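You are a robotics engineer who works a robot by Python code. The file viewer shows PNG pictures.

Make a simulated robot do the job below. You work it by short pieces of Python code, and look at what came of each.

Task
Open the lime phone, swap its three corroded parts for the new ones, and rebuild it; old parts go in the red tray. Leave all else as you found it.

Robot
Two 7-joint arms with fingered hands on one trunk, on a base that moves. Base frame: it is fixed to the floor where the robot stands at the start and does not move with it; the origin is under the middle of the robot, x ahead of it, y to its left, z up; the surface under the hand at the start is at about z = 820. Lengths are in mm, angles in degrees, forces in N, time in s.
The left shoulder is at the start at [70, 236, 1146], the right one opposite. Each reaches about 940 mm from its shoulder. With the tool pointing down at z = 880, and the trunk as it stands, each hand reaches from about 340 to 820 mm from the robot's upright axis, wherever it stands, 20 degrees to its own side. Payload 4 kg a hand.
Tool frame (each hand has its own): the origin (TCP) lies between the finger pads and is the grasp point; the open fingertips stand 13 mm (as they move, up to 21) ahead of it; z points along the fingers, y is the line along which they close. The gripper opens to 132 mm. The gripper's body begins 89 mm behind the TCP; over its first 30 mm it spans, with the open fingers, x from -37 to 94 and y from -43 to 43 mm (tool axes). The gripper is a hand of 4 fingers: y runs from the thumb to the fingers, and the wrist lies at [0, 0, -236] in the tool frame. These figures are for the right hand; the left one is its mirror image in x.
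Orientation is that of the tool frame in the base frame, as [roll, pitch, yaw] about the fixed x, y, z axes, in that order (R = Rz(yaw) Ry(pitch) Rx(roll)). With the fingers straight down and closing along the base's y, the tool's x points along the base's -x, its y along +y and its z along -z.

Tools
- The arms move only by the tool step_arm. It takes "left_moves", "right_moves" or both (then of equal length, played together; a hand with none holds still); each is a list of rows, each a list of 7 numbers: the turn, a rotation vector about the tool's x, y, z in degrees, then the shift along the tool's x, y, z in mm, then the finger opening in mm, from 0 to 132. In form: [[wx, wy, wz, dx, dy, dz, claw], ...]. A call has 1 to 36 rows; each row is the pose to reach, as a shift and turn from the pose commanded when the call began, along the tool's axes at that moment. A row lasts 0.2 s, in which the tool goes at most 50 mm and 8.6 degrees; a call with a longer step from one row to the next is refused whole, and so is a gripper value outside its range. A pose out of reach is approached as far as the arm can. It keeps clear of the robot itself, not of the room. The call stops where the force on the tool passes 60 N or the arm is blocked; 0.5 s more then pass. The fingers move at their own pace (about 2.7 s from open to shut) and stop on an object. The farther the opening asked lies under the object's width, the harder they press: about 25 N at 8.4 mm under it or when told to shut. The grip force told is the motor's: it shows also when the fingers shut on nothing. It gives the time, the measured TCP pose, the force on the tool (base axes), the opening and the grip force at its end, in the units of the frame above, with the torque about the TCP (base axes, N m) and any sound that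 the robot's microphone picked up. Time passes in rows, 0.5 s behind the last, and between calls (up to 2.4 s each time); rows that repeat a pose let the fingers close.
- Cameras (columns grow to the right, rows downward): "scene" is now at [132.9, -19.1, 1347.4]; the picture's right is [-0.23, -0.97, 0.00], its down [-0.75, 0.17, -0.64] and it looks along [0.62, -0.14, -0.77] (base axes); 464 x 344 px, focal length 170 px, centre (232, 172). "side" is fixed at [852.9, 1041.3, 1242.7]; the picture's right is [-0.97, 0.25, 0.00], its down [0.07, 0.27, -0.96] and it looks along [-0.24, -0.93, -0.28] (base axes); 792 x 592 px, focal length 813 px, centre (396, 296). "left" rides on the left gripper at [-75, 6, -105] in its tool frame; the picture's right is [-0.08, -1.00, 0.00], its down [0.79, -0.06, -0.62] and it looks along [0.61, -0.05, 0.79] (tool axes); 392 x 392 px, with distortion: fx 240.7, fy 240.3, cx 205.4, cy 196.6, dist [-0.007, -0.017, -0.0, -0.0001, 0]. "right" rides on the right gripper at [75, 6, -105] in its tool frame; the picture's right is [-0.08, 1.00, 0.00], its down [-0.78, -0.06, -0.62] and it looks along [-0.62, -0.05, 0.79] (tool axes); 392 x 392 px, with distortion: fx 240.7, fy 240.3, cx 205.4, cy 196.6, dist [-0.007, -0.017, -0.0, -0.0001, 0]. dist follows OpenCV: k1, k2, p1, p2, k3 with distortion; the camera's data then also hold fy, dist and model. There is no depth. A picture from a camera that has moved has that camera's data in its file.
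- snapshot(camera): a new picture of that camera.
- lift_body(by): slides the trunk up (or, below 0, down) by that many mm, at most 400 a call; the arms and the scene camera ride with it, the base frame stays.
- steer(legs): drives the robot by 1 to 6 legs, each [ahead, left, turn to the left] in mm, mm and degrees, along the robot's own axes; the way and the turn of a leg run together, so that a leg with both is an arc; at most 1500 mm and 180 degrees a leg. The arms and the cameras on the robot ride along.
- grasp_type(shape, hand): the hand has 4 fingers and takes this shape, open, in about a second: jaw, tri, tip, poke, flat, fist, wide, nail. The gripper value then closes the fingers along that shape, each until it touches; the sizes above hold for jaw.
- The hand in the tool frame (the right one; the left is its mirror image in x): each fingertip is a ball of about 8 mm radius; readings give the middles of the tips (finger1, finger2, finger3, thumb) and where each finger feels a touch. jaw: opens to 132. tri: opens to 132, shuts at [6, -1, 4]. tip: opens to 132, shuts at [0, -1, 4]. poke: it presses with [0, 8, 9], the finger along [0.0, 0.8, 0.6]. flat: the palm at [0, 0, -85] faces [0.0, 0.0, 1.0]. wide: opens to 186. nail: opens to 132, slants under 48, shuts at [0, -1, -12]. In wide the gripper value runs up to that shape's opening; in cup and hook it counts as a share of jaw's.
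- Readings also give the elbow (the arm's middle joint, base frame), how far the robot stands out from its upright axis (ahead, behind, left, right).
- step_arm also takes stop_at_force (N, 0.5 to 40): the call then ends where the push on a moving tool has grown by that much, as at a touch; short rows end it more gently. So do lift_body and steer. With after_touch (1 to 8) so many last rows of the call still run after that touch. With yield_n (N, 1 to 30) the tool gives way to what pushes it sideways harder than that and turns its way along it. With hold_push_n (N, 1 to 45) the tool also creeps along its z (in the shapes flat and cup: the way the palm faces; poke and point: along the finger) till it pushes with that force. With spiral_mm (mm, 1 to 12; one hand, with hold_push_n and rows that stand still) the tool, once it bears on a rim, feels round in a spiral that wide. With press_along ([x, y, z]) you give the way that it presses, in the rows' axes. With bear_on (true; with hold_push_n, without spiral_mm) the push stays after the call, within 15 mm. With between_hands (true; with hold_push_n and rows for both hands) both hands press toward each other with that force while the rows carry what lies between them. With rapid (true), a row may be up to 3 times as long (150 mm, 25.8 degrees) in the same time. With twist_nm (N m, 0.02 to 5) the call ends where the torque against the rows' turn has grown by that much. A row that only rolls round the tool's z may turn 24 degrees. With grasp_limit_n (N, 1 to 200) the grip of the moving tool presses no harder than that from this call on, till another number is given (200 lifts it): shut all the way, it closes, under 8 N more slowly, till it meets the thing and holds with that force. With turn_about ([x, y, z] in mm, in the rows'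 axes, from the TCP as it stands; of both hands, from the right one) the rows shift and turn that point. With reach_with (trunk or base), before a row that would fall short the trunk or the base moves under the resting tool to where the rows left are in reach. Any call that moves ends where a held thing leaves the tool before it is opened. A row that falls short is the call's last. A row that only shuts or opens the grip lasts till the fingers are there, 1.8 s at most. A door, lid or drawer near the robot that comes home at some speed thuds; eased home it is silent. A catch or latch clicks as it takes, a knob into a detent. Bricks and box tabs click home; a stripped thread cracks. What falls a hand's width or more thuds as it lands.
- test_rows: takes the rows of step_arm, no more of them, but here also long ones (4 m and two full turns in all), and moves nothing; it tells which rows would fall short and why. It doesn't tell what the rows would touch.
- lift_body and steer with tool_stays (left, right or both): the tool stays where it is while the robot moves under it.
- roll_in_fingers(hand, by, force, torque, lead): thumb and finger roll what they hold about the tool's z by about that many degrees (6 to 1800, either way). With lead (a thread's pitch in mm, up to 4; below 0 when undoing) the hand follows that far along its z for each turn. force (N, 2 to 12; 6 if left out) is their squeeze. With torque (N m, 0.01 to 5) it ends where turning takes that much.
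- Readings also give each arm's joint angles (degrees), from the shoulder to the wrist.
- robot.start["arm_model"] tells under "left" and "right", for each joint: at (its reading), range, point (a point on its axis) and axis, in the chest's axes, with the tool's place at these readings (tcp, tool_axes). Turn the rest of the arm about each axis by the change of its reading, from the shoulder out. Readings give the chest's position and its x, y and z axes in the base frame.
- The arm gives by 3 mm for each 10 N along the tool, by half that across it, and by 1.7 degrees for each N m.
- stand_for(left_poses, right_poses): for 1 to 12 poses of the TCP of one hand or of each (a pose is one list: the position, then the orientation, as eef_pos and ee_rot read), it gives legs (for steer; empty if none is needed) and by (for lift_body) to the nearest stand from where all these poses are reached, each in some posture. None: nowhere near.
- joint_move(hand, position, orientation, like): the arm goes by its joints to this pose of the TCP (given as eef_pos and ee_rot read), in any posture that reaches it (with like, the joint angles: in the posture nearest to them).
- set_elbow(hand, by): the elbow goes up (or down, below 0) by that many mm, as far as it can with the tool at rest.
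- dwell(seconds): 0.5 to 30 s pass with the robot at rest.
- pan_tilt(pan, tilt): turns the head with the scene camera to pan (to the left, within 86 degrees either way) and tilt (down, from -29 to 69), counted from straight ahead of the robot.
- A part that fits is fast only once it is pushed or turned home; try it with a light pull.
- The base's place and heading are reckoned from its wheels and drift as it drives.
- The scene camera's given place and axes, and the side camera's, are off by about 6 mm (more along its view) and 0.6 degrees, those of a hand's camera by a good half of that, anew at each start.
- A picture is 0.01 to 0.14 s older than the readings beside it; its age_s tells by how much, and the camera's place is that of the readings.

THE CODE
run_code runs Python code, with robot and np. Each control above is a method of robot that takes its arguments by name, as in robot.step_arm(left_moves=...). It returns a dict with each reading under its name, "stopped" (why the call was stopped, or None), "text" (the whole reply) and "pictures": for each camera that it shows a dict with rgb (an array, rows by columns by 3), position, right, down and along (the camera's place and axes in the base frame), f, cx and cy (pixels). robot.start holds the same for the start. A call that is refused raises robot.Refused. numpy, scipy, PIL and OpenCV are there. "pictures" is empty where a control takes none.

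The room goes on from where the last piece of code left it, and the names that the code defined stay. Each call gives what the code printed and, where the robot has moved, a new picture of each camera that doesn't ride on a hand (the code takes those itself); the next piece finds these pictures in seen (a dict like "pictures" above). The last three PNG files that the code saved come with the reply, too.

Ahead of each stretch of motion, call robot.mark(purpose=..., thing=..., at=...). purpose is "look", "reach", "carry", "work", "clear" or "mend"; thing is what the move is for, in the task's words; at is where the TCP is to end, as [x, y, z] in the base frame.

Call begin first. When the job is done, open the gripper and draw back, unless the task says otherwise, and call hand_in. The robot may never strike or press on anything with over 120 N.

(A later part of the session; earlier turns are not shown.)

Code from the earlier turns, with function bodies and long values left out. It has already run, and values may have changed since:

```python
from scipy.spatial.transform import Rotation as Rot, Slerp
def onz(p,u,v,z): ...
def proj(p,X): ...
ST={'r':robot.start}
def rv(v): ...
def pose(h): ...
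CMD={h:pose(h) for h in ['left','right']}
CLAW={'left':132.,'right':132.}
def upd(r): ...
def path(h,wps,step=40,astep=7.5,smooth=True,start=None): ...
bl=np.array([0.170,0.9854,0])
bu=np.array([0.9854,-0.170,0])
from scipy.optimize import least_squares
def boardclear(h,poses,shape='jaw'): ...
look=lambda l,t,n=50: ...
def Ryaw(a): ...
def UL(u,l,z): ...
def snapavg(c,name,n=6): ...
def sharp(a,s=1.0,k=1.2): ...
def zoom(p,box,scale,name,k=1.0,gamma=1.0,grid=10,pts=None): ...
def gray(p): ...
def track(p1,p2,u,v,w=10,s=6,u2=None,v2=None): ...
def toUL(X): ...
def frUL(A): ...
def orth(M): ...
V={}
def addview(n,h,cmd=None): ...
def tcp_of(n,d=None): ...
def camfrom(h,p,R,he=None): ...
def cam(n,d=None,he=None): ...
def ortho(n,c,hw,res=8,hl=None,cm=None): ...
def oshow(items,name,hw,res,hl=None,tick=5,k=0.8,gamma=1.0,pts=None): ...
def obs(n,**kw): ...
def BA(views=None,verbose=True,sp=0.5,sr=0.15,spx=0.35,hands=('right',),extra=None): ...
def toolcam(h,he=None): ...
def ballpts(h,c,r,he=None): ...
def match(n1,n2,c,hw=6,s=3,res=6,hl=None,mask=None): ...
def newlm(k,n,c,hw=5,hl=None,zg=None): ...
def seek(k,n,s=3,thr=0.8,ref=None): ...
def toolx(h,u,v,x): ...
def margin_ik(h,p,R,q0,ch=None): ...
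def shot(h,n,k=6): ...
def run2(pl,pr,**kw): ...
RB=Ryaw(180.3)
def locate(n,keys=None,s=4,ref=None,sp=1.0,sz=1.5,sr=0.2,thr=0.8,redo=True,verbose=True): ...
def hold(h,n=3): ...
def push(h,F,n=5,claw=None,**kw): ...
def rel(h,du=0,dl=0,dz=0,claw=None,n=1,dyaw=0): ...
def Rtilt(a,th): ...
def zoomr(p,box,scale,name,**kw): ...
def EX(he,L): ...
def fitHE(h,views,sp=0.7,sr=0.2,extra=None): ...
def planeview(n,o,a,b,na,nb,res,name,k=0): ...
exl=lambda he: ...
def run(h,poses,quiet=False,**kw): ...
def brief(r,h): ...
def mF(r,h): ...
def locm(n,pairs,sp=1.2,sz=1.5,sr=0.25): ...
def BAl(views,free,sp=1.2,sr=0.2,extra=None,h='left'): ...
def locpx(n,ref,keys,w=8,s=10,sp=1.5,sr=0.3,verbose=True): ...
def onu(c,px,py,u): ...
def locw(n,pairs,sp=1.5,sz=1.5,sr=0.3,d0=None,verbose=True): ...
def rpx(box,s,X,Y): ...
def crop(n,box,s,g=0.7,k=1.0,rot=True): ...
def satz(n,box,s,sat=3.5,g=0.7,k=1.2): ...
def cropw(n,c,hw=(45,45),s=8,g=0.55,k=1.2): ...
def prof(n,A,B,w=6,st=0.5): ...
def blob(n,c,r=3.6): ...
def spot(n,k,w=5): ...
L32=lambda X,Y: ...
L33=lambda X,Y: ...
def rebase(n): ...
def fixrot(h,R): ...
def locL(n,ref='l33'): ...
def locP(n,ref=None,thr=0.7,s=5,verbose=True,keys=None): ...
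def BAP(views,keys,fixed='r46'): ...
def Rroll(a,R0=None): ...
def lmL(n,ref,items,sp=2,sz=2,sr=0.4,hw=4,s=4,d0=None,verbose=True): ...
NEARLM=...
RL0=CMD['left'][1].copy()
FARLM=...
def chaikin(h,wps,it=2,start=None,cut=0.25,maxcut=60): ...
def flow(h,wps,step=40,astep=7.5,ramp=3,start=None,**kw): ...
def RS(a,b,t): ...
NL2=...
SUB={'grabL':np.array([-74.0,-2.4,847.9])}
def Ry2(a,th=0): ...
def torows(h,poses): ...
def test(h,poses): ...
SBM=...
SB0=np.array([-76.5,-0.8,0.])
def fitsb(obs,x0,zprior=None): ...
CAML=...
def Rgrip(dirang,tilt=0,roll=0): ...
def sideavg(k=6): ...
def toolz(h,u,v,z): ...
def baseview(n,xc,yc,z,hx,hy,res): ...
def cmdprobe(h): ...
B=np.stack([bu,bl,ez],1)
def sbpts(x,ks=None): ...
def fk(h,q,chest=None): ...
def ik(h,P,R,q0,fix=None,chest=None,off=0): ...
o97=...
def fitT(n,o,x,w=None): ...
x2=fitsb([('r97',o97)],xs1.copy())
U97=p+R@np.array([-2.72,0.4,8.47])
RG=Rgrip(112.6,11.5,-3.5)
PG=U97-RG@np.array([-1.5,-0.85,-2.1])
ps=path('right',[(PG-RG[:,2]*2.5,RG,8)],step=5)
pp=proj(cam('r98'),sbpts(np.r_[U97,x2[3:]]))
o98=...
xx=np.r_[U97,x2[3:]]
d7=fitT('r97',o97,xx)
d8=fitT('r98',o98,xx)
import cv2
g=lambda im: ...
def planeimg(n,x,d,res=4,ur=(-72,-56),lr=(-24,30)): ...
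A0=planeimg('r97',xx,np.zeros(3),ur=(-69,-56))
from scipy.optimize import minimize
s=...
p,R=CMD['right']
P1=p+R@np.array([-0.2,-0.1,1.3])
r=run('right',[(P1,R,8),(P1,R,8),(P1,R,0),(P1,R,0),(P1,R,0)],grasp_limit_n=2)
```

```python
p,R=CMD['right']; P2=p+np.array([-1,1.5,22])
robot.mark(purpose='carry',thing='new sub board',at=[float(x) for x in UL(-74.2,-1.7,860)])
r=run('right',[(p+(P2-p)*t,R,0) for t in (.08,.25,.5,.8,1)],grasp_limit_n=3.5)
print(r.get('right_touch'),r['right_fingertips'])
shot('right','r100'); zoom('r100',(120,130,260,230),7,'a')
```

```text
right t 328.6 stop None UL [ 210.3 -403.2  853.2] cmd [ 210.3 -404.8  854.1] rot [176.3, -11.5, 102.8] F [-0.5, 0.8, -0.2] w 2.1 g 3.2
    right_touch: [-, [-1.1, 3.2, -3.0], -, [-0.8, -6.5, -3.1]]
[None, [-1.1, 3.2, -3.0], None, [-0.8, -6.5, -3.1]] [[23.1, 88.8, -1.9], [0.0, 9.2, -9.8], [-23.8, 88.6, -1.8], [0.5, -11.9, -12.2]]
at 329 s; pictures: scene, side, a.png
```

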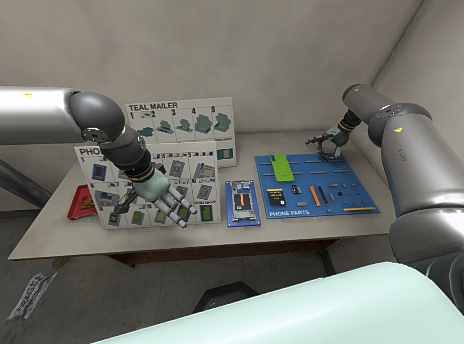

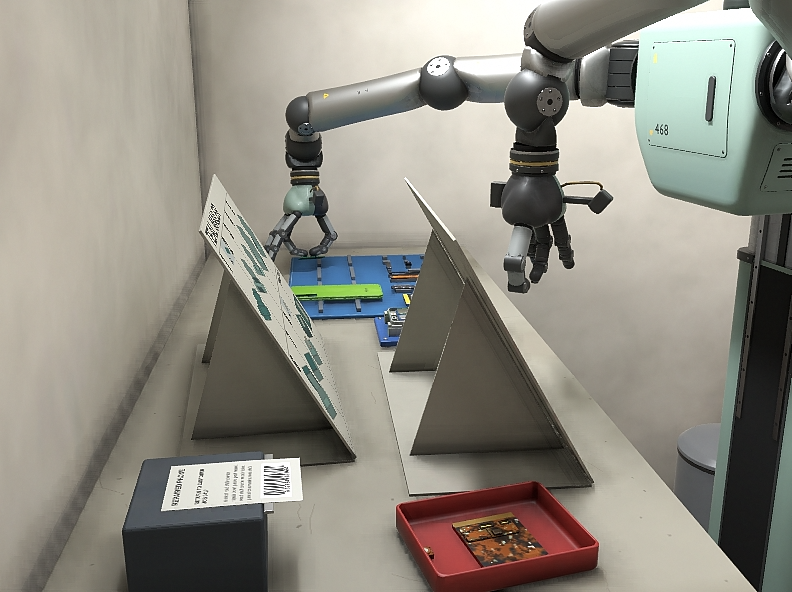

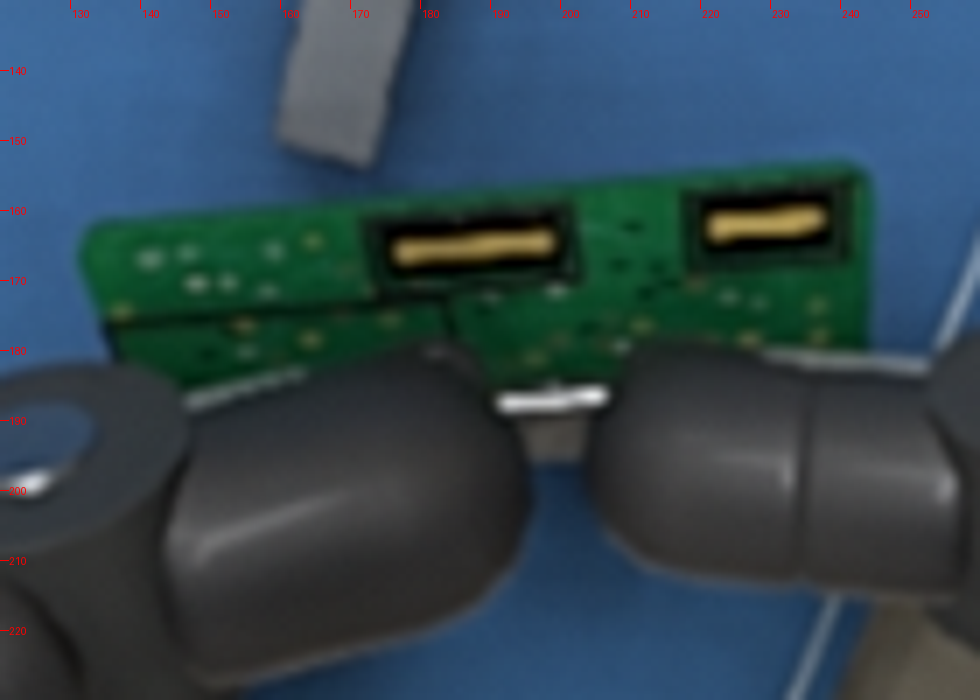

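```python
o100={k:(120+a/7,130+b/7) for k,(a,b) in dict(FL=(77,222),FR=(872,157),o1=(393,253),o2=(556,241),b1=(706,228),b2=(827,217),rc=(443,300),rl=(103,326)).items()}
o99={k:(130+a/8,140+b/8) for k,(a,b) in dict(FL=(2,192),FR=(912,95),o1=(365,215),o2=(553,197),b1=(724,178),b2=(862,162),rc=(425,265),rl=(30,310)).items()}
def inhand(n,o,U0,R0,sU=(0.6,0.5,0.5),sR=(2,2,3)):
    """pose of sub board in tool frame with priors"""
    p,R=tcp_of(n); M=np.array([SBM[k] for k in o])-SB0
    def f(x):
        X=p+(R@((U0+x[:3])+(rv(x[3:])@R0@M.T).T).T).T
        return np.r_[(proj(cam(n),X)-np.array(list(o.values()))).ravel()/0.5,x[:3]/sU,x[3:]/sR]
    s=least_squares(f,np.zeros(6),loss='soft_l1'); x=s.x
    Rt=rv(x[3:])@R0
    print(n,'USB in tool',(U0+x[:3]).round(2),'delta rot',x[3:].round(1),'rms',np.sqrt(np.mean(s.fun[:-6]**2))*.5)
    return U0+x[:3],Rt
R0=CMD['right'][1].T@rv(x2[3:])@B
print(R0.round(3))
U99,Rt99=inhand('r99',o99,np.array([-1.6,-1.3,-2.3]),R0)
U100,Rt100=inhand('r100',o100,np.array([-1.6,-1.5,-2.3]),R0)
print(Rt100.round(3))
Rph=rv([0,0,0.4])@B   # phone axes
RI=Rph@Rt100.T
print('install R rel RB (UL axes, deg)',B.T@np.degrees(Rot.from_matrix(RI@RB.T).as_rotvec()))
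print(SUB)
print(NEARLM,NL2,FARLM,CAML)
print(sorted([k for k in V if k[0]=='r'],key=lambda s:int(re.sub(r'\D','',s) or 0)) if 're' in dir() else list(V))
```

```text
[[ 0.99 -0.   -0.11]
 [ 0.   -1.    0.06]
 [-0.11 -0.06 -0.99]]
r99 USB in tool [-1.3  -1.13 -2.36] delta rot [-0.1 -1.6 -0.2] rms 0.5335853047187362
r100 USB in tool [-1.41 -1.06 -2.28] delta rot [-1.9 -3.   0.3] rms 0.5348366797128316
[[ 1.    0.   -0.06]
 [ 0.01 -1.    0.02]
 [-0.06 -0.02 -1.  ]]
install R rel RB (UL axes, deg) [-1.27  3.61  0.39]
{'grabL': array([-74. ,  -2.4, 847.9])}
[(-64.3, -29.3, 851.3), (-81, -34, 853.6), (-81, 34, 853.6), (-62, -15.5, 850.9), (-62, 3, 850.9), (-72, 17, 853.5), array([ 89.26,  53.75, 831.83]), array([ 90.1 , -51.39, 831.83]), array([ 39.06,  25.71, 852.48])] [(-64.3, -29.3, 851.3), (-81, -34, 853.6), (-81, 34, 853.6), (-76, -1, 852.4), (-72, 17, 853.5), array([ 89.26,  53.75, 831.83]), array([-96.29,  52.08, 831.83]), array([-95.57, -53.15, 831.82]), (-72, -12, 849.8), (-86, -30, 848.3), (-86, 30, 848.3)] [(-64.3, -29.3, 851.3), (-81, -34, 853.6), (-81, 34, 853.6), (-62, -15.5, 850.9), (-62, 3, 850.9), array([ 89.26,  53.75, 831.83]), array([ 90.1 , -51.39, 831.83]), (-25, -1, 852.6), (-47, 19, 852.6), (4, -25, 852.6)] [array([ 56.45,   7.36, 851.69]), array([ 48.45,   3.04, 851.76]), array([ 39.06,  25.71, 852.48]), array([ 51.04,  25.72, 853.72]), (26, 3, 850.9), (26, -14, 850.9), (38.9, -12.2, 850.7), (45, -11, 853.2), (40, 12, 850), array([ 89.26,  53.75, 831.83])]
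['r0', 'r1', 'r2', 'r3', 'r4', 'r5', 'r6', 'r7', 'r8', 'r9', 'r10', 'r11', 'r12', 'r13', 'r14', 'l3', 'r15', 'l4', 'r16', 'l5', 'r17', 'l6', 'l7', 'r18', 'l8', 'r19', 'r20', 'r21', 'r22', 'r23', 'r24', 'l9', 'l10', 'r25', 'l11', 'r26', 'l12', 'r27', 'l13', 'l14', 'r28', 'l15', 'r29', 'l16', 'r30', 'l17', 'r31', 'r32', 'r33', 'l18', 'r34', 'l19', 'l20', 'l21', 'l22', 'r35', 'l23', 'r36', 'l23b', 'l24', 'l25', 'l26', 'r37', 'l27', 'r38', 'r39', 'l28', 'r40', 'l29', 'l30', 'r41', 'l31', 'r42', 'r43', 'r44', 'r45', 'l32', 'l32b', 'r46', 'l33', 'r47', 'l34', 'r48', 'r49', 'l35', 'r50', 'l36', 'r51', 'l37', 'r52', 'l38', 'r53', 'r54', 'r55', 'l39', 'r56', 'l40', 'r57', 'l41', 'r58', 'l42', 'r59', 'l43', 'r60', 'l44', 'r61', 'l45', 'r62', 'l46', 'r63', 'l47', 'r64', 'l48', 'r65', 'l49', 'r66', 'l50', 'r67', 'l51', 'r68', 'r69', 'r70', 'r71', 'l52', 'r72', 'l53', 'r73', 'l54', 'r74', 'l55', 'r75', 'r76', 'r77', 'l56', 'r78', 'l57', 'l58', 'r79', 'l59', 'l60', 'l61', 'r80', 'l62', 'l63', 'l64', 'l65', 'r81', 'l66', 'r82', 'l67', 'l68', 'r83', 'l69', 'r84', 'l70', 'r85', 'l71', 'r86', 'l72', 'r87', 'l73', 'r88', 'l74', 'l75', 'r89', 'r90', 'l76', 'r91', 'l77', 'r92', 'l78', 'r93', 'l79', 'l80', 'l81', 'l82', 'l83', 'l84', 'l85', 'r94', 'l86', 'r95', 'l87', 'l88', 'l89', 'l90', 'l91', 'l92', 'l93', 'l94', 'l95', 'r96', 'r97', 'r98', 'r99', 'r100']
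at 329 s; pictures: none, as the robot has not moved
```

```python
for i in range(76,94):
    n='r%d'%i; p,R=tcp_of(n); print(n,toUL(V[n]['cmd'][0]).round(1),toUL(p).round(1),(B.T@np.degrees(Rot.from_matrix(R@RB.T).as_rotvec())).round(1),V[n].get('w_'))
for i in range(60,82):
    n='l%d'%i; p,R=tcp_of(n); print(n,toUL(V[n]['cmd'][0]).round(1),toUL(p).round(1),(B.T@np.degrees(Rot.from_matrix(R@RL0.T).as_rotvec())).round(1),V[n].get('w_'))
```

```text
r76 [  46.6 -331.7  850.3] [  46.6 -331.7  850.3] [-1.5 -0.  -0.4] 7.6
r77 [ 42.  -1. 873.] [ 41.6  -1.9 873.2] [ 0. 35. -0.] 3.2
r78 [ 39.8   0.  862.5] [ 39.3   0.5 864.8] [ 0.3 35.   0.2] 3.2
r79 [ 38.    0.3 864.6] [ 40.2   0.8 865.2] [ 0.5 35.3  0. ] 3.1
r80 [ 38.    0.3 859.6] [ 40.2   0.3 864.6] [ 0.6 35.3  0. ] 3.0
r81 [ 38.   -8.5 858.8] [ 39.9  -6.6 862.3] [ 1.9 35.   0.6] 15.4
r82 [ 38.   -8.5 878.8] [ 40.1  -7.2 878.1] [ 1.9 35.1  0.5] 17.1
r83 [  9.  -3. 869.] [ 11.9  -2.5 868.8] [ 2.  35.3  0.5] 17.1
r84 [  8.   -3.  859.3] [  8.   -3.  859.3] [ 1.9 35.   0.6] 16.4
r85 [  8.   -3.  859.3] [  8.   -3.  859.3] [ 1.9 35.   0.6] 16.8
r86 [  8.   -3.  859.3] [  8.   -3.  859.3] [ 1.9 35.   0.6] 16.7
r87 [  8.   -3.  859.3] [  8.   -3.  859.3] [ 1.9 35.   0.6] 16.5
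r88 [  8.   -3.  859.3] [  8.   -3.  859.3] [ 1.9 35.   0.6] 15.6
r89 [  8.   -3.  859.3] [  8.   -3.  859.3] [ 1.9 35.   0.6] 16.4
r90 [  8.   -3.  859.3] [  8.   -3.  859.3] [ 1.9 35.   0.6] 17.1
r91 [  8.   -3.  859.3] [  8.   -3.  859.3] [ 1.9 35.   0.6] 16.2
r92 [  8.   -3.  859.3] [  8.   -3.  859.3] [ 1.9 35.   0.6] 17.6
r93 [ 212. -395.  895.] [ 212. -395.  895.] [ -0.    0.  114.7] 118.1
l60 [-16.6  -2.8 862.6] [-16.6  -2.8 865.3] [ 0.3 -0.1  0. ] 42.6
l61 [-18.3  -2.7 869.1] [-16.7  -2.7 868.3] [0.5 0.1 0.1] 35.1
l62 [-44.   -3.  862.6] [-44.3  -3.3 865.9] [ 0.4 -0.   0.3] 45.9
l63 [-44.   -5.5 867.4] [-44.4  -3.6 865.9] [ 0.3 -0.1  0.4] 42.0
l64 [-44.   -7.5 868.6] [-44.9  -5.5 867.7] [ 0.2 -0.1  0.3] 42.1
l65 [-45.  -4. 880.] [-45.   -2.1 879.2] [-1.2 -0.7  0.1] 42.1
l66 [ 21.2 624.2 872. ] [ 21.2 624.2 872. ] [  0.    0.  -77.3] 41.6
l67 [ 19.2 623.8 843. ] [ 19.2 623.8 843. ] [  0.    0.  -77.3] 49.2
l68 [-72.8  14.9 876. ] [-71.9  15.7 876.5] [ 0.1 -0.   0.2] 10.7
l69 [-73.8  14.2 864. ] [-73.8  14.2 864. ] [0. 0. 0.] 10.8
l70 [-73.8  14.2 864. ] [-73.9  14.1 867.2] [0.6 0.1 0.3] 3.2
l71 [-73.8  12.2 869. ] [-72.8  13.1 869.5] [-0.   0.   0.1] 2.7
l72 [-72.   13.6 879. ] [-71.1  13.9 878.7] [0.  0.  0.2] 2.7
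l73 [-44.5  11.  866. ] [-43.6  11.6 865.8] [0.1 0.  0.1] 2.3
l74 [-80.  -6. 897.] [-79.8  -4.2 897.5] [-0.4 -0.2  0.2] 43.0
l75 [-75.  -2. 857.] [-74.8  -1.2 856.7] [-2.5  0.1  0.1] 8.3
l76 [-74.4  -3.3 847.9] [-73.4  -2.2 847.9] [-0.6  0.1  0.2] 2.9
l77 [-74.   -4.2 851.2] [-72.8  -2.6 851.5] [-1.1  0.1 -0.1] 2.0
l78 [ 24.4 588.2 850. ] [ 24.4 588.2 850. ] [  0.    0.  -77.3] 2.1
l79 [ 60.  15. 880.] [ 60.7  15.7 879.4] [ 1.2 -0.6 -0.1] 14.2
l80 [ 65.2  26.3 854.5] [ 65.7  27.3 855.2] [ 1.3 -0.6  0.1] 14.2
l81 [ 65.3  26.5 848.4] [ 65.9  27.4 851.2] [ 2.8 -1.8  0.8] 10.7
at 329 s; pictures: none, as the robot has not moved
```

```python
oshow([('l74',(-68,0,849.8))],'a',22,12,hl=42,gamma=0.8)
oshow([('l79',(-68,0,849.0))],'b',22,12,hl=42,gamma=0.8)
oshow([('l77',(-68,0,849.0))],'c',22,12,hl=42,gamma=0.8)
```

```text
at 329 s; pictures: a.png, b.png, c.png
```

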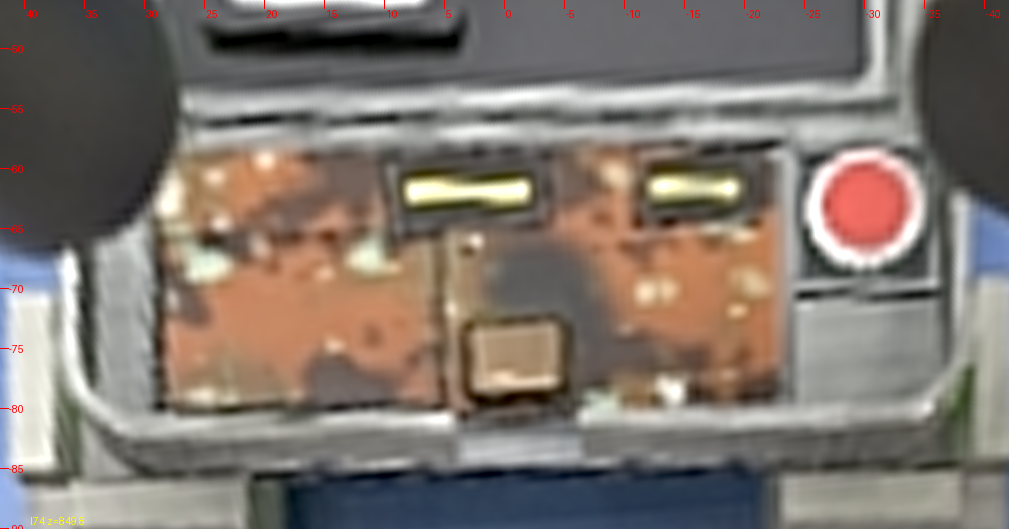

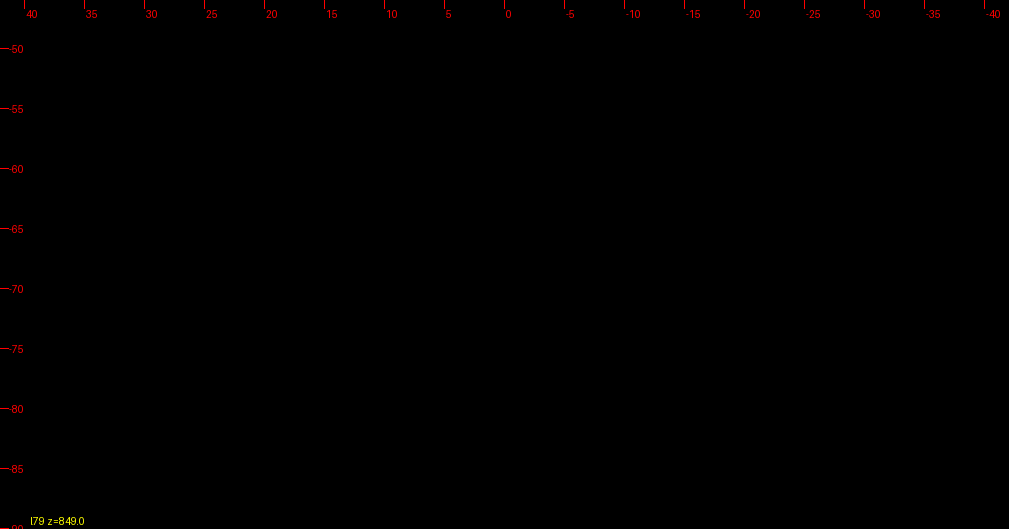

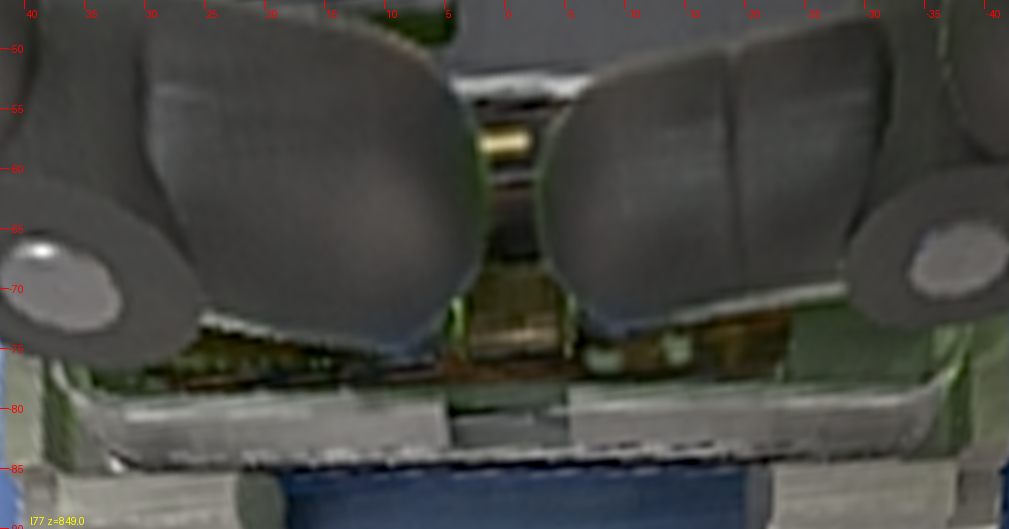

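```python
RI=rv(4.5*bl)@rv(-1.2*bu)@Ryaw(180.6)
PI0=UL(-74.8,-1.8,862)
robot.mark(purpose='carry',thing='new sub board',at=[float(x) for x in PI0])
r=upd(robot.lift_body(by=70))
for h in CMD: CMD[h]=(CMD[h][0]+[0,0,70],CMD[h][1])
brief(r,'right'); brief(r,'left')
for h in CMD:
    p_,R_,al=cmdprobe(h); print(h,toUL(p_).round(2),toUL(CMD[h][0]).round(2),np.degrees(Rot.from_matrix(R_@CMD[h][1].T).as_rotvec()).round(2))
wps=[(UL(150,-350,920),Rgrip(160,3,0),0),(UL(80,-270,915),Rgrip(220,0,0),0),(UL(0,-170,910),Rgrip(285,0,0),0),(UL(-65,-40,900),Rgrip(345,0,0),0),(PI0+[0,0,18],RI,0),(PI0,RI,0)]
ps=flow('right',wps,step=30,astep=8.2,ramp=3)
print(len(ps)); print(test('right',ps[:36])); print(test('right',ps[::2]+[ps[-1]]))
```

```text
right t 330.0 stop None UL [ 211.1 -404.6  922.8] cmd [ 210.3 -404.8  924.1] rot [176.3, -11.5, 102.8] F [0.5, -0.1, -0.4] w 2.1 g 3.3
    right_touch: [-, [-0.4, 3.1, -3.3], -, [-1.1, -6.2, -2.9]]
left t 330.0 stop None UL [ -81.6  250.9 1032. ] cmd [ -80.  250. 1035.] rot [178.3, -0.1, -42.2] F [-0.1, 0.2, 0.1] w 32.6 g 0.0
    right_touch: [-, [-0.4, 3.1, -3.3], -, [-1.1, -6.2, -2.9]]
left [ -81.97  250.52 1032.13] [ -79.99  249.98 1035.  ] [-0.68 -0.11  0.36]
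right [ 209.8  -404.46  923.35] [ 210.33 -404.76  924.1 ] [-0.03 -0.56  0.6 ]
34
every row is in reach
right fingertips at the last pose, as now bent (base frame): [[398.0, -216.0, 862.0], [389.0, -133.0, 870.0], [353.0, -209.0, 865.0], [392.0, -113.0, 872.0]]
every row is in reach
right fingertips at the last pose, as now bent (base frame): [[398.0, -216.0, 862.0], [389.0, -133.0, 870.0], [353.0, -209.0, 865.0], [392.0, -113.0, 872.0]]
at 330 s; pictures: scene, side
```

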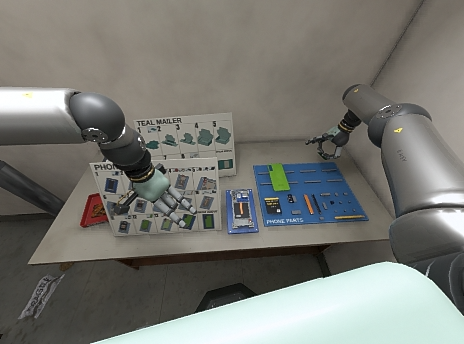

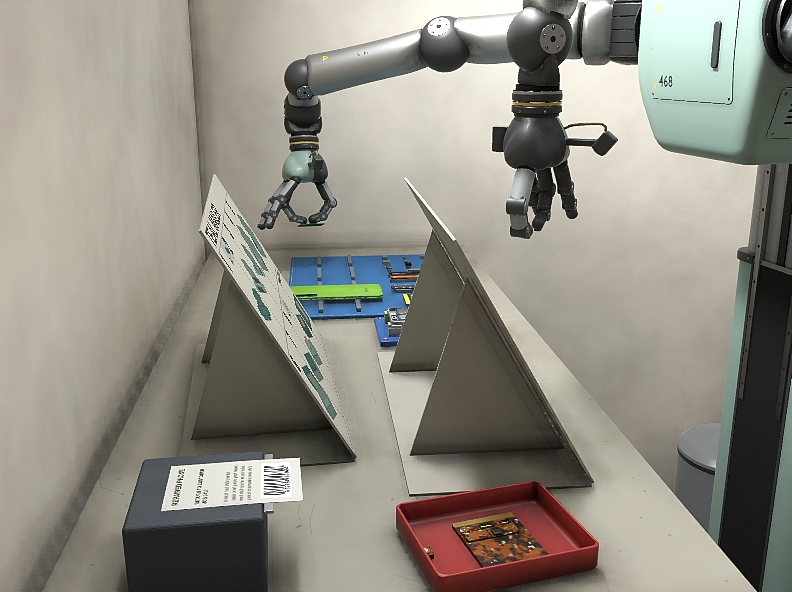

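```python
CMD['left']=(UL(-81.97,250.52,1032.13),pose('left')[1]); CMD['right']=(UL(209.8,-404.46,923.35),CMD['right'][1])
ps=flow('right',wps,step=30,astep=8.0,ramp=3); print(len(ps))
def runU(h,poses,**kw):
    r=upd(robot.step_arm(**{h+'_moves':torows(h,poses)},**kw)); CLAW[h]=poses[-1][2]
    CMD[h]=pose(h) if r['stopped'] else (poses[-1][0].copy(),poses[-1][1].copy()); brief(r,h); return r
try:
    r=runU('right',ps)
except robot.Refused as e:
    print('refused',e)
    r=run('right',ps[:17]); r=run('right',ps[17:])
print(r['right_joint angles'])
shot('right','r101'); zoom('r101',(90,90,310,240),5,'a')
```

```text
35
right t 338.0 stop None UL [-75.3  -3.3 860.2] cmd [-74.8  -1.8 862. ] rot [179.1, 4.1, -9.3] F [-0.3, 0.6, 0.5] w 1.8 g 3.3
    right_touch: [-, [0.2, 3.8, -2.5], -, [-1.0, -5.3, -3.1]]
[96.8, 26.6, -122.6, 118.1, -61.4, -3.9, -83.1]
at 338 s; pictures: scene, side, a.png
```

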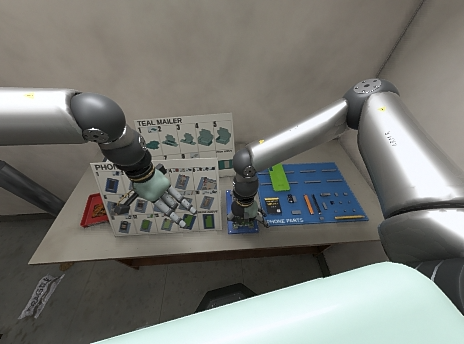

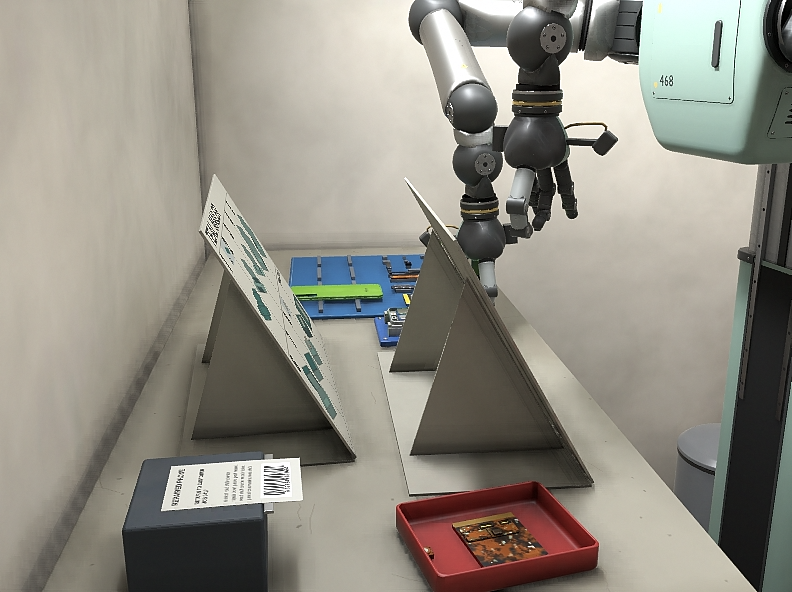

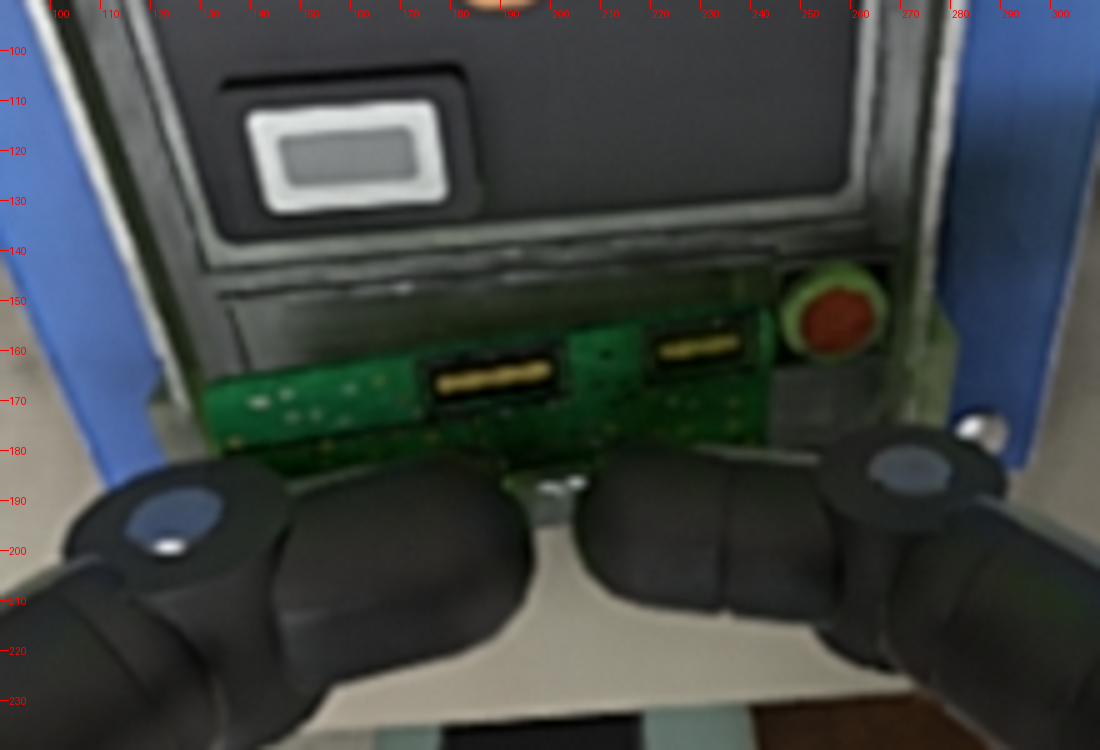

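```python
shot('right','r101',k=12)
zoom('r101',(120,135,200,205),12,'a',gamma=0.6); zoom('r101',(195,130,285,200),12,'b',gamma=0.6)
zoom('r101',(0,0,392,392),3,'c',gamma=0.8,grid=20)
print(ST['r']['right_fingertips'])
```

```text
[[23.1, 88.8, -1.9], [0.0, 9.2, -9.8], [-23.8, 88.6, -1.8], [0.2, -10.2, -12.2]]
at 338 s; pictures: a.png, b.png, c.png
```

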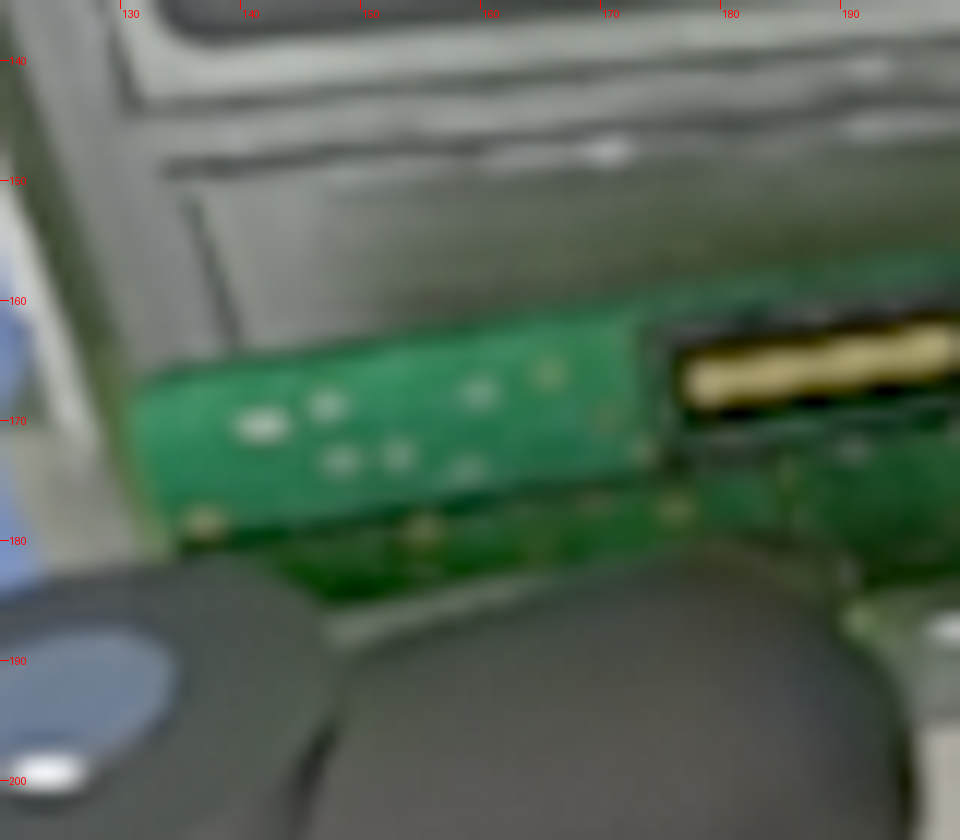

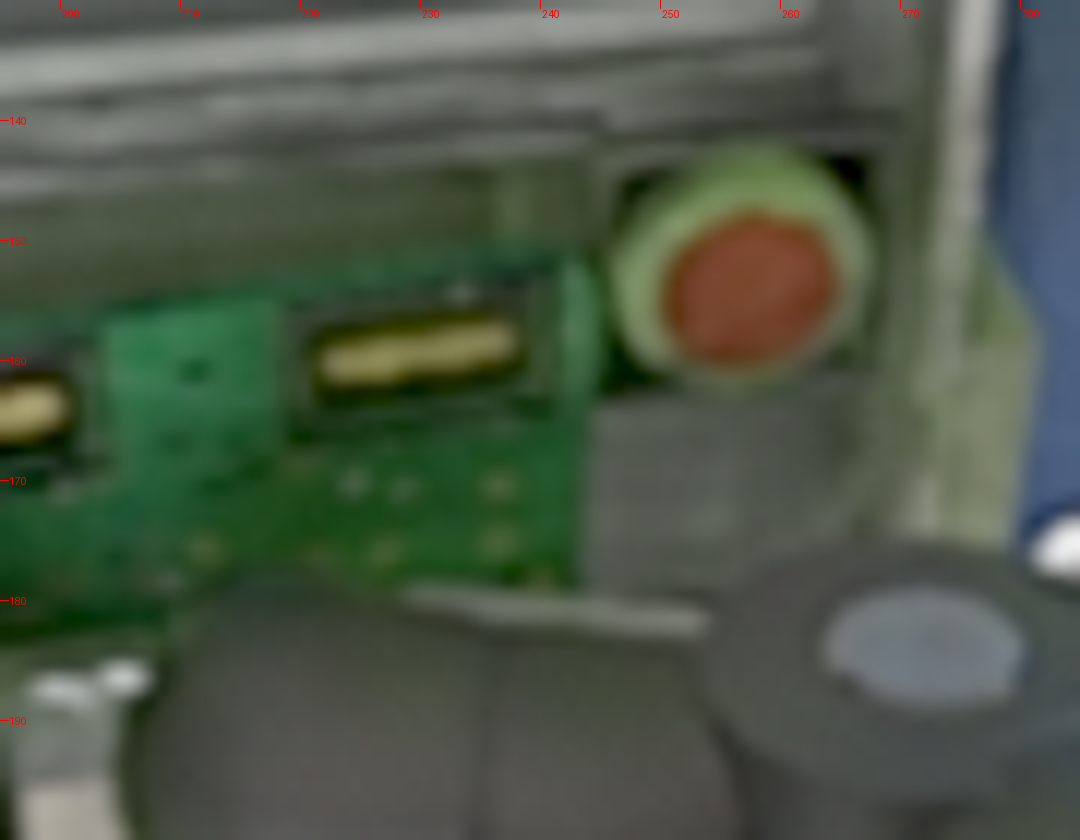

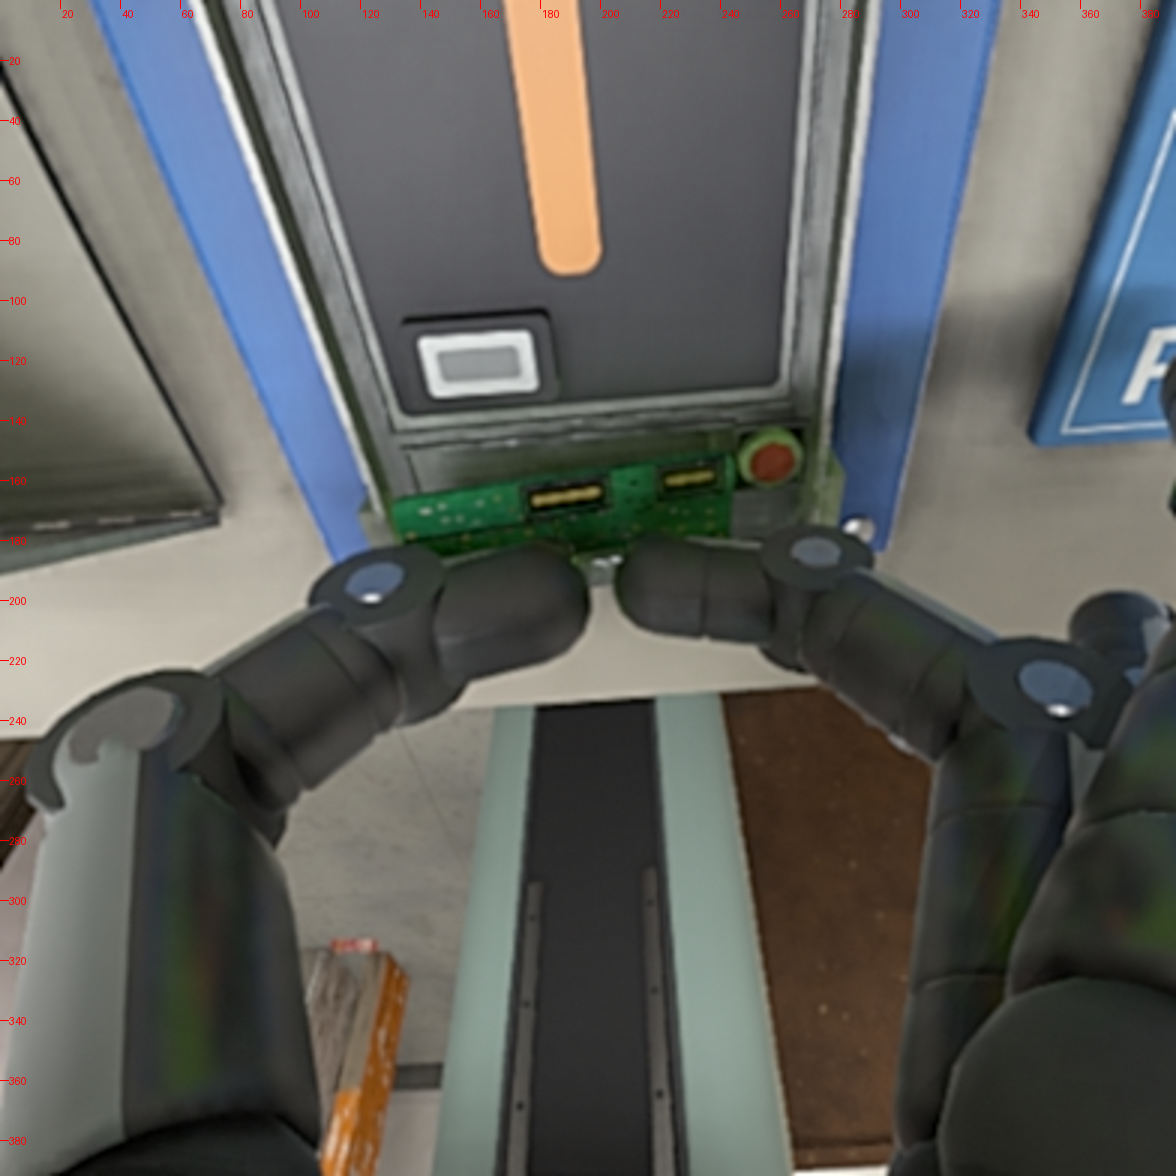

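```python
D100=dict(a=(150,259),b=(189,253),c=(196,283),d=(228,283),e=(274,251),f=(314,241),g=(267,291),h=(122,312),i=(245,326),j=(390,319),k=(492,297),l=(556,291),m=(632,225),n=(729,297),o=(759,303),p=(818,306),q=(818,337),r=(750,339),s=(643,326),t=(622,345))
D100={k:np.array([120+a/7,130+b/7]) for k,(a,b) in D100.items()}
D101={k:np.array([120+a/12,135+b/12]) for k,(a,b) in dict(a=(262,425),b=(327,406),c=(342,461),d=(398,456),e=(479,393),f=(548,373),g=(468,470),h=(205,523),i=(424,530),j=(677,508),k=(852,451)).items()}
D101.update({k:np.array([195+a/12,130+b/12]) for k,(a,b) in dict(l=(68,490),m=(195,370),n=(353,483),o=(402,489),p=(498,485),q=(498,541),r=(385,550),s=(205,549),t=(170,580)).items()})
def toolcam(h='right'): return camfrom(h,np.zeros(3),np.eye(3),None)
CT=toolcam()
def onboard(px,U,Rt,zb=0.2):
    s=least_squares(lambda x:(proj(CT,U+Rt@np.r_[x,zb])[0]-px),[10,0]); return np.r_[s.x,zb]
DB={k:onboard(v,U100,Rt100) for k,v in D100.items()}
print({k:(v[:2]+SB0[:2]).round(1).tolist() for k,v in DB.items()})
def inhand2(D,U0,R0,sU=(0.7,0.7,0.5),sR=(10,10,10)):
    ks=list(D); M=np.array([DB[k] for k in ks]); Q=np.array([D[k] for k in ks])
    f=lambda x:np.r_[(proj(CT,(U0+x[:3])+(rv(x[3:])@R0@M.T).T)-Q).ravel()/0.25,x[:3]/sU,x[3:]/sR]
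    s=least_squares(f,np.zeros(6),loss='soft_l1'); x=s.x; C=np.linalg.inv(s.jac.T@s.jac)
    print('dU',x[:3].round(2),'dR',x[3:].round(1),'sd',np.sqrt(np.diag(C)).round(2),'rms',np.sqrt(np.mean(s.fun[:-6]**2))*.25)
    return U0+x[:3],rv(x[3:])@R0
U101,Rt101=inhand2(D101,U100,Rt100)
print(U101,Rt101.round(3))
```

```text
{'a': [-61.2, 24.5], 'b': [-60.9, 21.8], 'c': [-63.3, 22.0], 'd': [-63.5, 19.9], 'e': [-61.3, 16.3], 'f': [-60.8, 13.6], 'g': [-64.4, 17.4], 'h': [-65.2, 27.4], 'i': [-67.1, 19.5], 'j': [-67.4, 9.7], 'k': [-66.3, 2.6], 'l': [-66.2, -1.7], 'm': [-61.4, -7.0], 'n': [-67.7, -13.1], 'o': [-68.4, -15.1], 'p': [-69.0, -19.1], 'q': [-71.6, -19.1], 'r': [-71.4, -14.5], 's': [-69.6, -7.3], 't': [-71.1, -5.7]}
dU [-0.03  0.22  0.15] dR [ 8.6 -0.9  0.4] sd [0.13 0.06 0.25 0.68 1.19 0.42] rms 0.19402703736996824
[-1.44 -0.84 -2.13] [[ 1.    0.01 -0.05]
 [ 0.02 -0.98  0.17]
 [-0.04 -0.17 -0.98]]
at 338 s; pictures: none, as the robot has not moved
```

```python
oshow([('l74',(-48,0,849.0))],'a',38,10,hl=45,gamma=0.7)
oshow([('r101',(-48,0,849.0))],'b',38,10,hl=45,gamma=0.7)
```

```text
at 338 s; pictures: a.png, b.png
```

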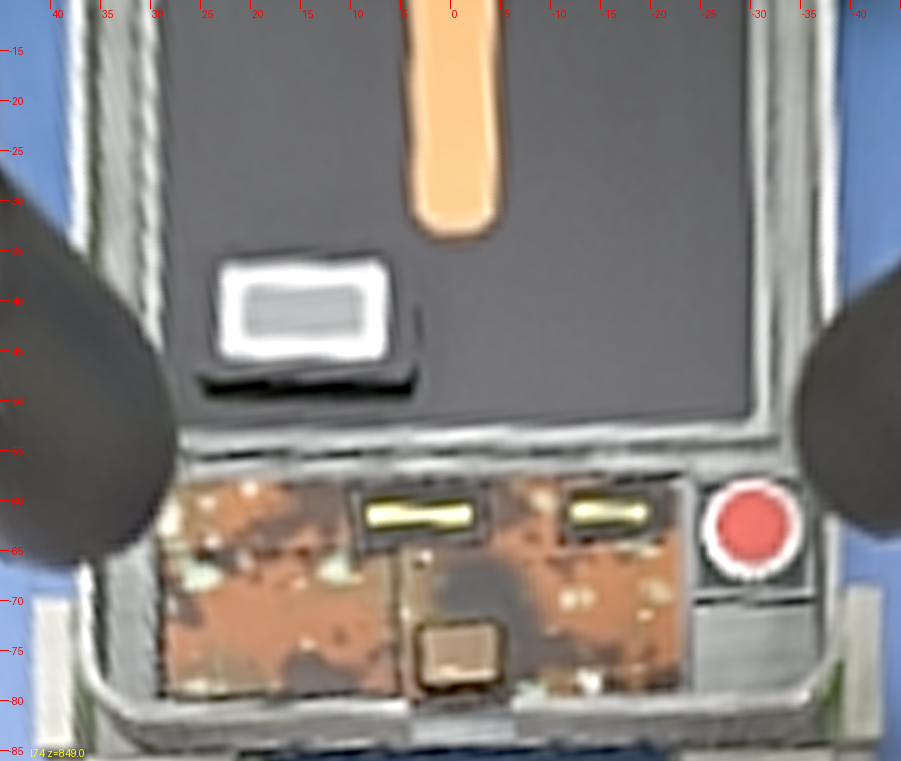

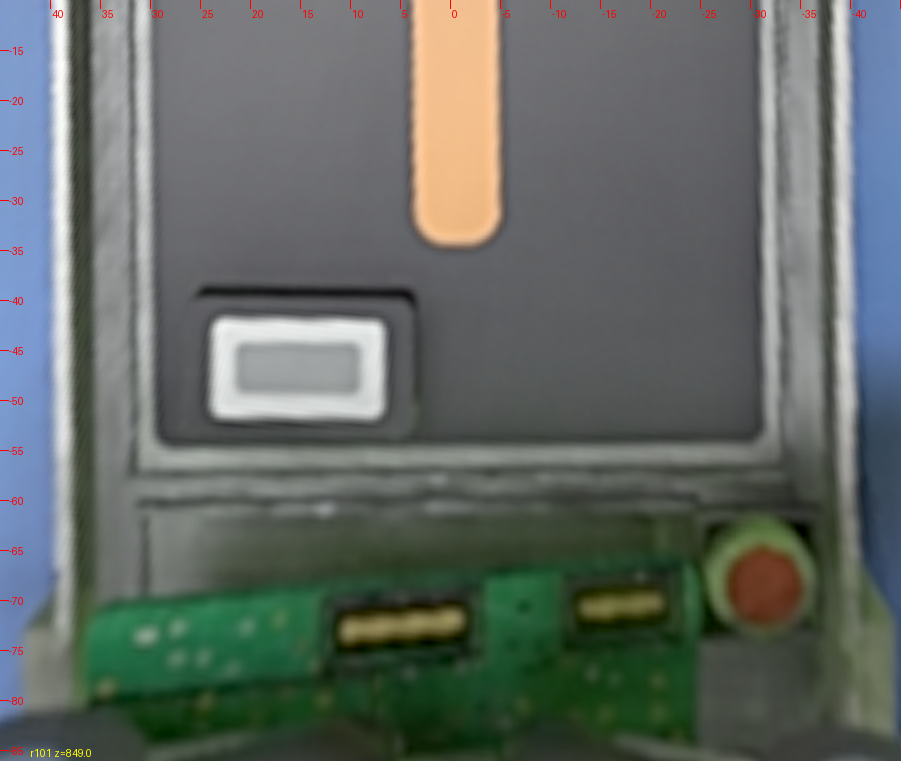

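```python
def opx(n,u,l,z=849.0): return proj(cam(n),UL(u,l,z))[0]
def o2(X,Y,c=(-48,0),res=10,hw=38,hl=45): return (c[0]+(hw*res-Y)/res, c[1]+(hl*res-X)/res)
# (l74 ortho px, r101 ortho px, z prior, sd)
LM=[((220,261),(210,317),852.4,.5),((388,259),(386,317),852.4,.5),((222,361),(211,420),852.4,.5),((389,358),(386,420),852.4,.5),
    ((304,310),(298,368),852.4,.5),((752,524),(766,587),851.5,1),((454,238),(457,246),848.8,.3),((411,150),(413,150),848.8,.3),((497,150),(501,150),848.8,.3),
    ((752,414),(763,441),848.8,.4)]
V['r101']['d']=np.zeros(6)
pa=np.array([opx('l74',*o2(*a)) for a,b,z,s in LM]); pb=np.array([opx('r101',*o2(*b)) for a,b,z,s in LM])
def f(x):
    d=x[:6]; Z=x[6:]; W=np.array([frUL(onz('l74',*pa[i],Z[i])) if 0 else ray_z(i,Z[i]) for i in range(len(LM))])
    e=(proj(cam('r101',d),W)-pb); e[7:9,1]*=0.05
    return np.r_[e.ravel()/0.4,d[:3]/2.5,d[3:]/[0.4,0.4,0.8],[(Z[i]-LM[i][2])/LM[i][3] for i in range(len(LM))]]
cl=cam('l74')['position']; W0=np.array([UL(*o2(*a),849.0) for a,b,z,s in LM])
def ray_z(i,z): return cl+(W0[i]-cl)*(z-cl[2])/(849.0-cl[2])
s=least_squares(f,np.r_[np.zeros(6),[q[2] for q in LM]],loss='soft_l1'); x=s.x
V['r101']['d']=x[:6].copy(); print(toUL(tcp_of('r101')[0]),B.T@x[3:6],x[6:].round(1),(s.fun[:20]*.4).round(1), np.sqrt(np.diag(np.linalg.inv(s.jac.T@s.jac)))[:6].round(2))
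print([toUL(ray_z(i,x[6+i])).round(1).tolist() for i in range(len(LM))])
LM101=[toUL(ray_z(i,x[6+i])) for i in range(len(LM))]
oshow([('r101',(-64,0,849.5))],'b',14,12,hl=42,gamma=0.6)
oshow([('l74',(-64,0,849.5))],'a',14,12,hl=42,gamma=0.8)
```

```text
[-74.54  -1.58 858.35] [ 0.05 -0.03  0.27] [852.5 852.6 852.3 852.5 852.4 851.8 848.5 848.8 848.8 849.3] [-0.  -0.  -0.1 -0.   0.1 -0.   0.  -0.  -0.1  0.  -0.2 -0.  -0.2  0.2  0.1  0.1  0.2  0.1  0.2 -0.1] [0.26 0.18 0.43 0.38 0.4  0.27]
[[-38.7, 22.3, 852.5], [-38.6, 5.9, 852.6], [-48.4, 22.1, 852.3], [-48.2, 5.8, 852.5], [-43.4, 14.1, 852.4], [-64.0, -29.8, 851.8], [-33.4, -0.4, 848.5], [-24.8, 3.9, 848.8], [-24.8, -4.7, 848.8], [-51.6, -30.2, 849.3]]
at 338 s; pictures: b.png, a.png
```

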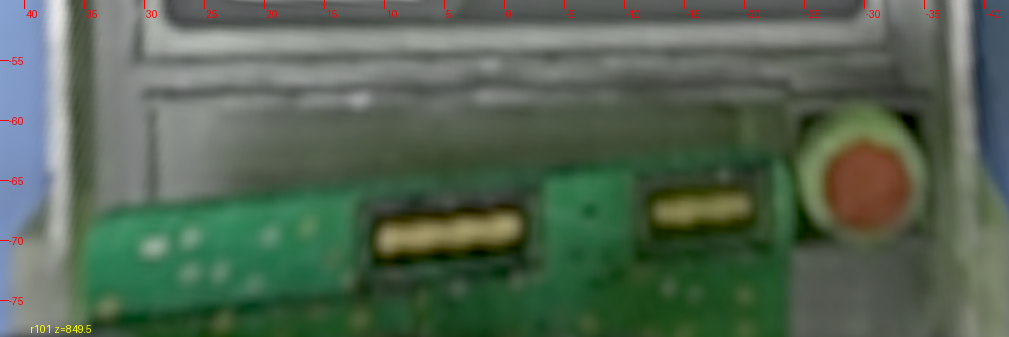

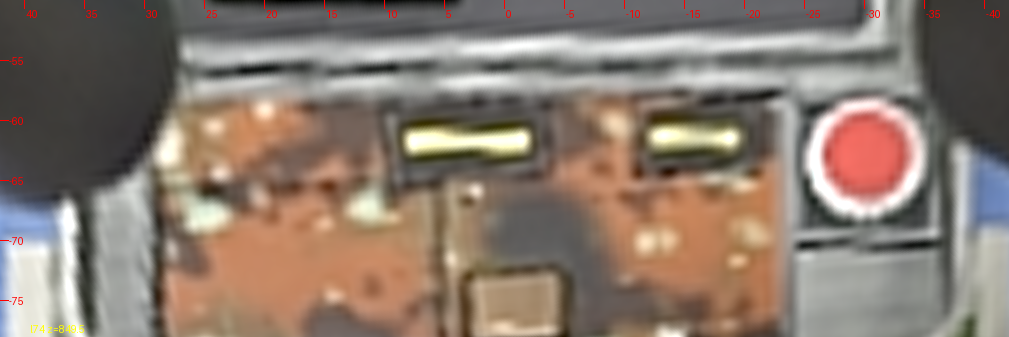

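```python
p,R=tcp_of('r101'); Rb_=R@Rt101
print('board axes in UL',(B.T@Rb_).round(3)); yawb=np.degrees(np.arctan2((B.T@Rb_)[1,0],(B.T@Rb_)[0,0])); yawl=np.degrees(np.arctan2(-(B.T@Rb_)[0,1],(B.T@Rb_)[1,1])); print(yawb,yawl)
for k in ('FL','FR','NR','NL'): print(k,toUL(p+R@(U101+Rt101@(np.array(SBM[k])-SB0))).round(1),SBM[k])
dyaw=-(yawb+yawl)/2; Rt_=rv([0,0,dyaw])@R
Pseat=UL(-76.5,-0.8,849.8)-Rt_@np.array([-1.44,-0.95,-2.2]); print('true seat TCP',toUL(Pseat),'dyaw',dyaw)
OFF=CMD['right'][0]-p; RIc=rv([0,0,dyaw])@CMD['right'][1]
tgt=Pseat+OFF+[0,0,5.0]
robot.mark(purpose='carry',thing='new sub board',at=[float(x) for x in Pseat])
r=run('right',path('right',[(tgt,RIc,0)],step=2.5))
shot('right','r102',k=10); zoom('r102',(110,110,290,210),6,'a',gamma=0.6)
```

```text
board axes in UL [[ 1.    0.01  0.03]
 [-0.01  0.99 -0.15]
 [-0.03  0.15  0.99]]
-0.29483002694294563 -0.5792397251868175
FL [-57.3  28.4 864.4] (-58.3, 28.8, 0)
FR [-57.3 -22.1 856.7] (-57.8, -22.3, 0)
NR [-79.5 -22.2 857.4] (-80, -22.5, 0)
NL [-79.4  28.3 865.1] (-80.4, 28.5, 0)
true seat TCP [-75.21  -1.76 847.51] dyaw 0.43703487606488156
right t 339.0 stop None UL [-74.8  -1.8 855.7] cmd [-75.5  -2.  856.2] rot [179.1, 4.2, -8.8] F [-0.4, -0.7, 0.6] w 2.5 g 3.2
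    right_touch: [-, [-0.7, 4.4, -2.7], -, [-1.5, -4.0, -3.2]]
at 339 s; pictures: scene, side, a.png
```

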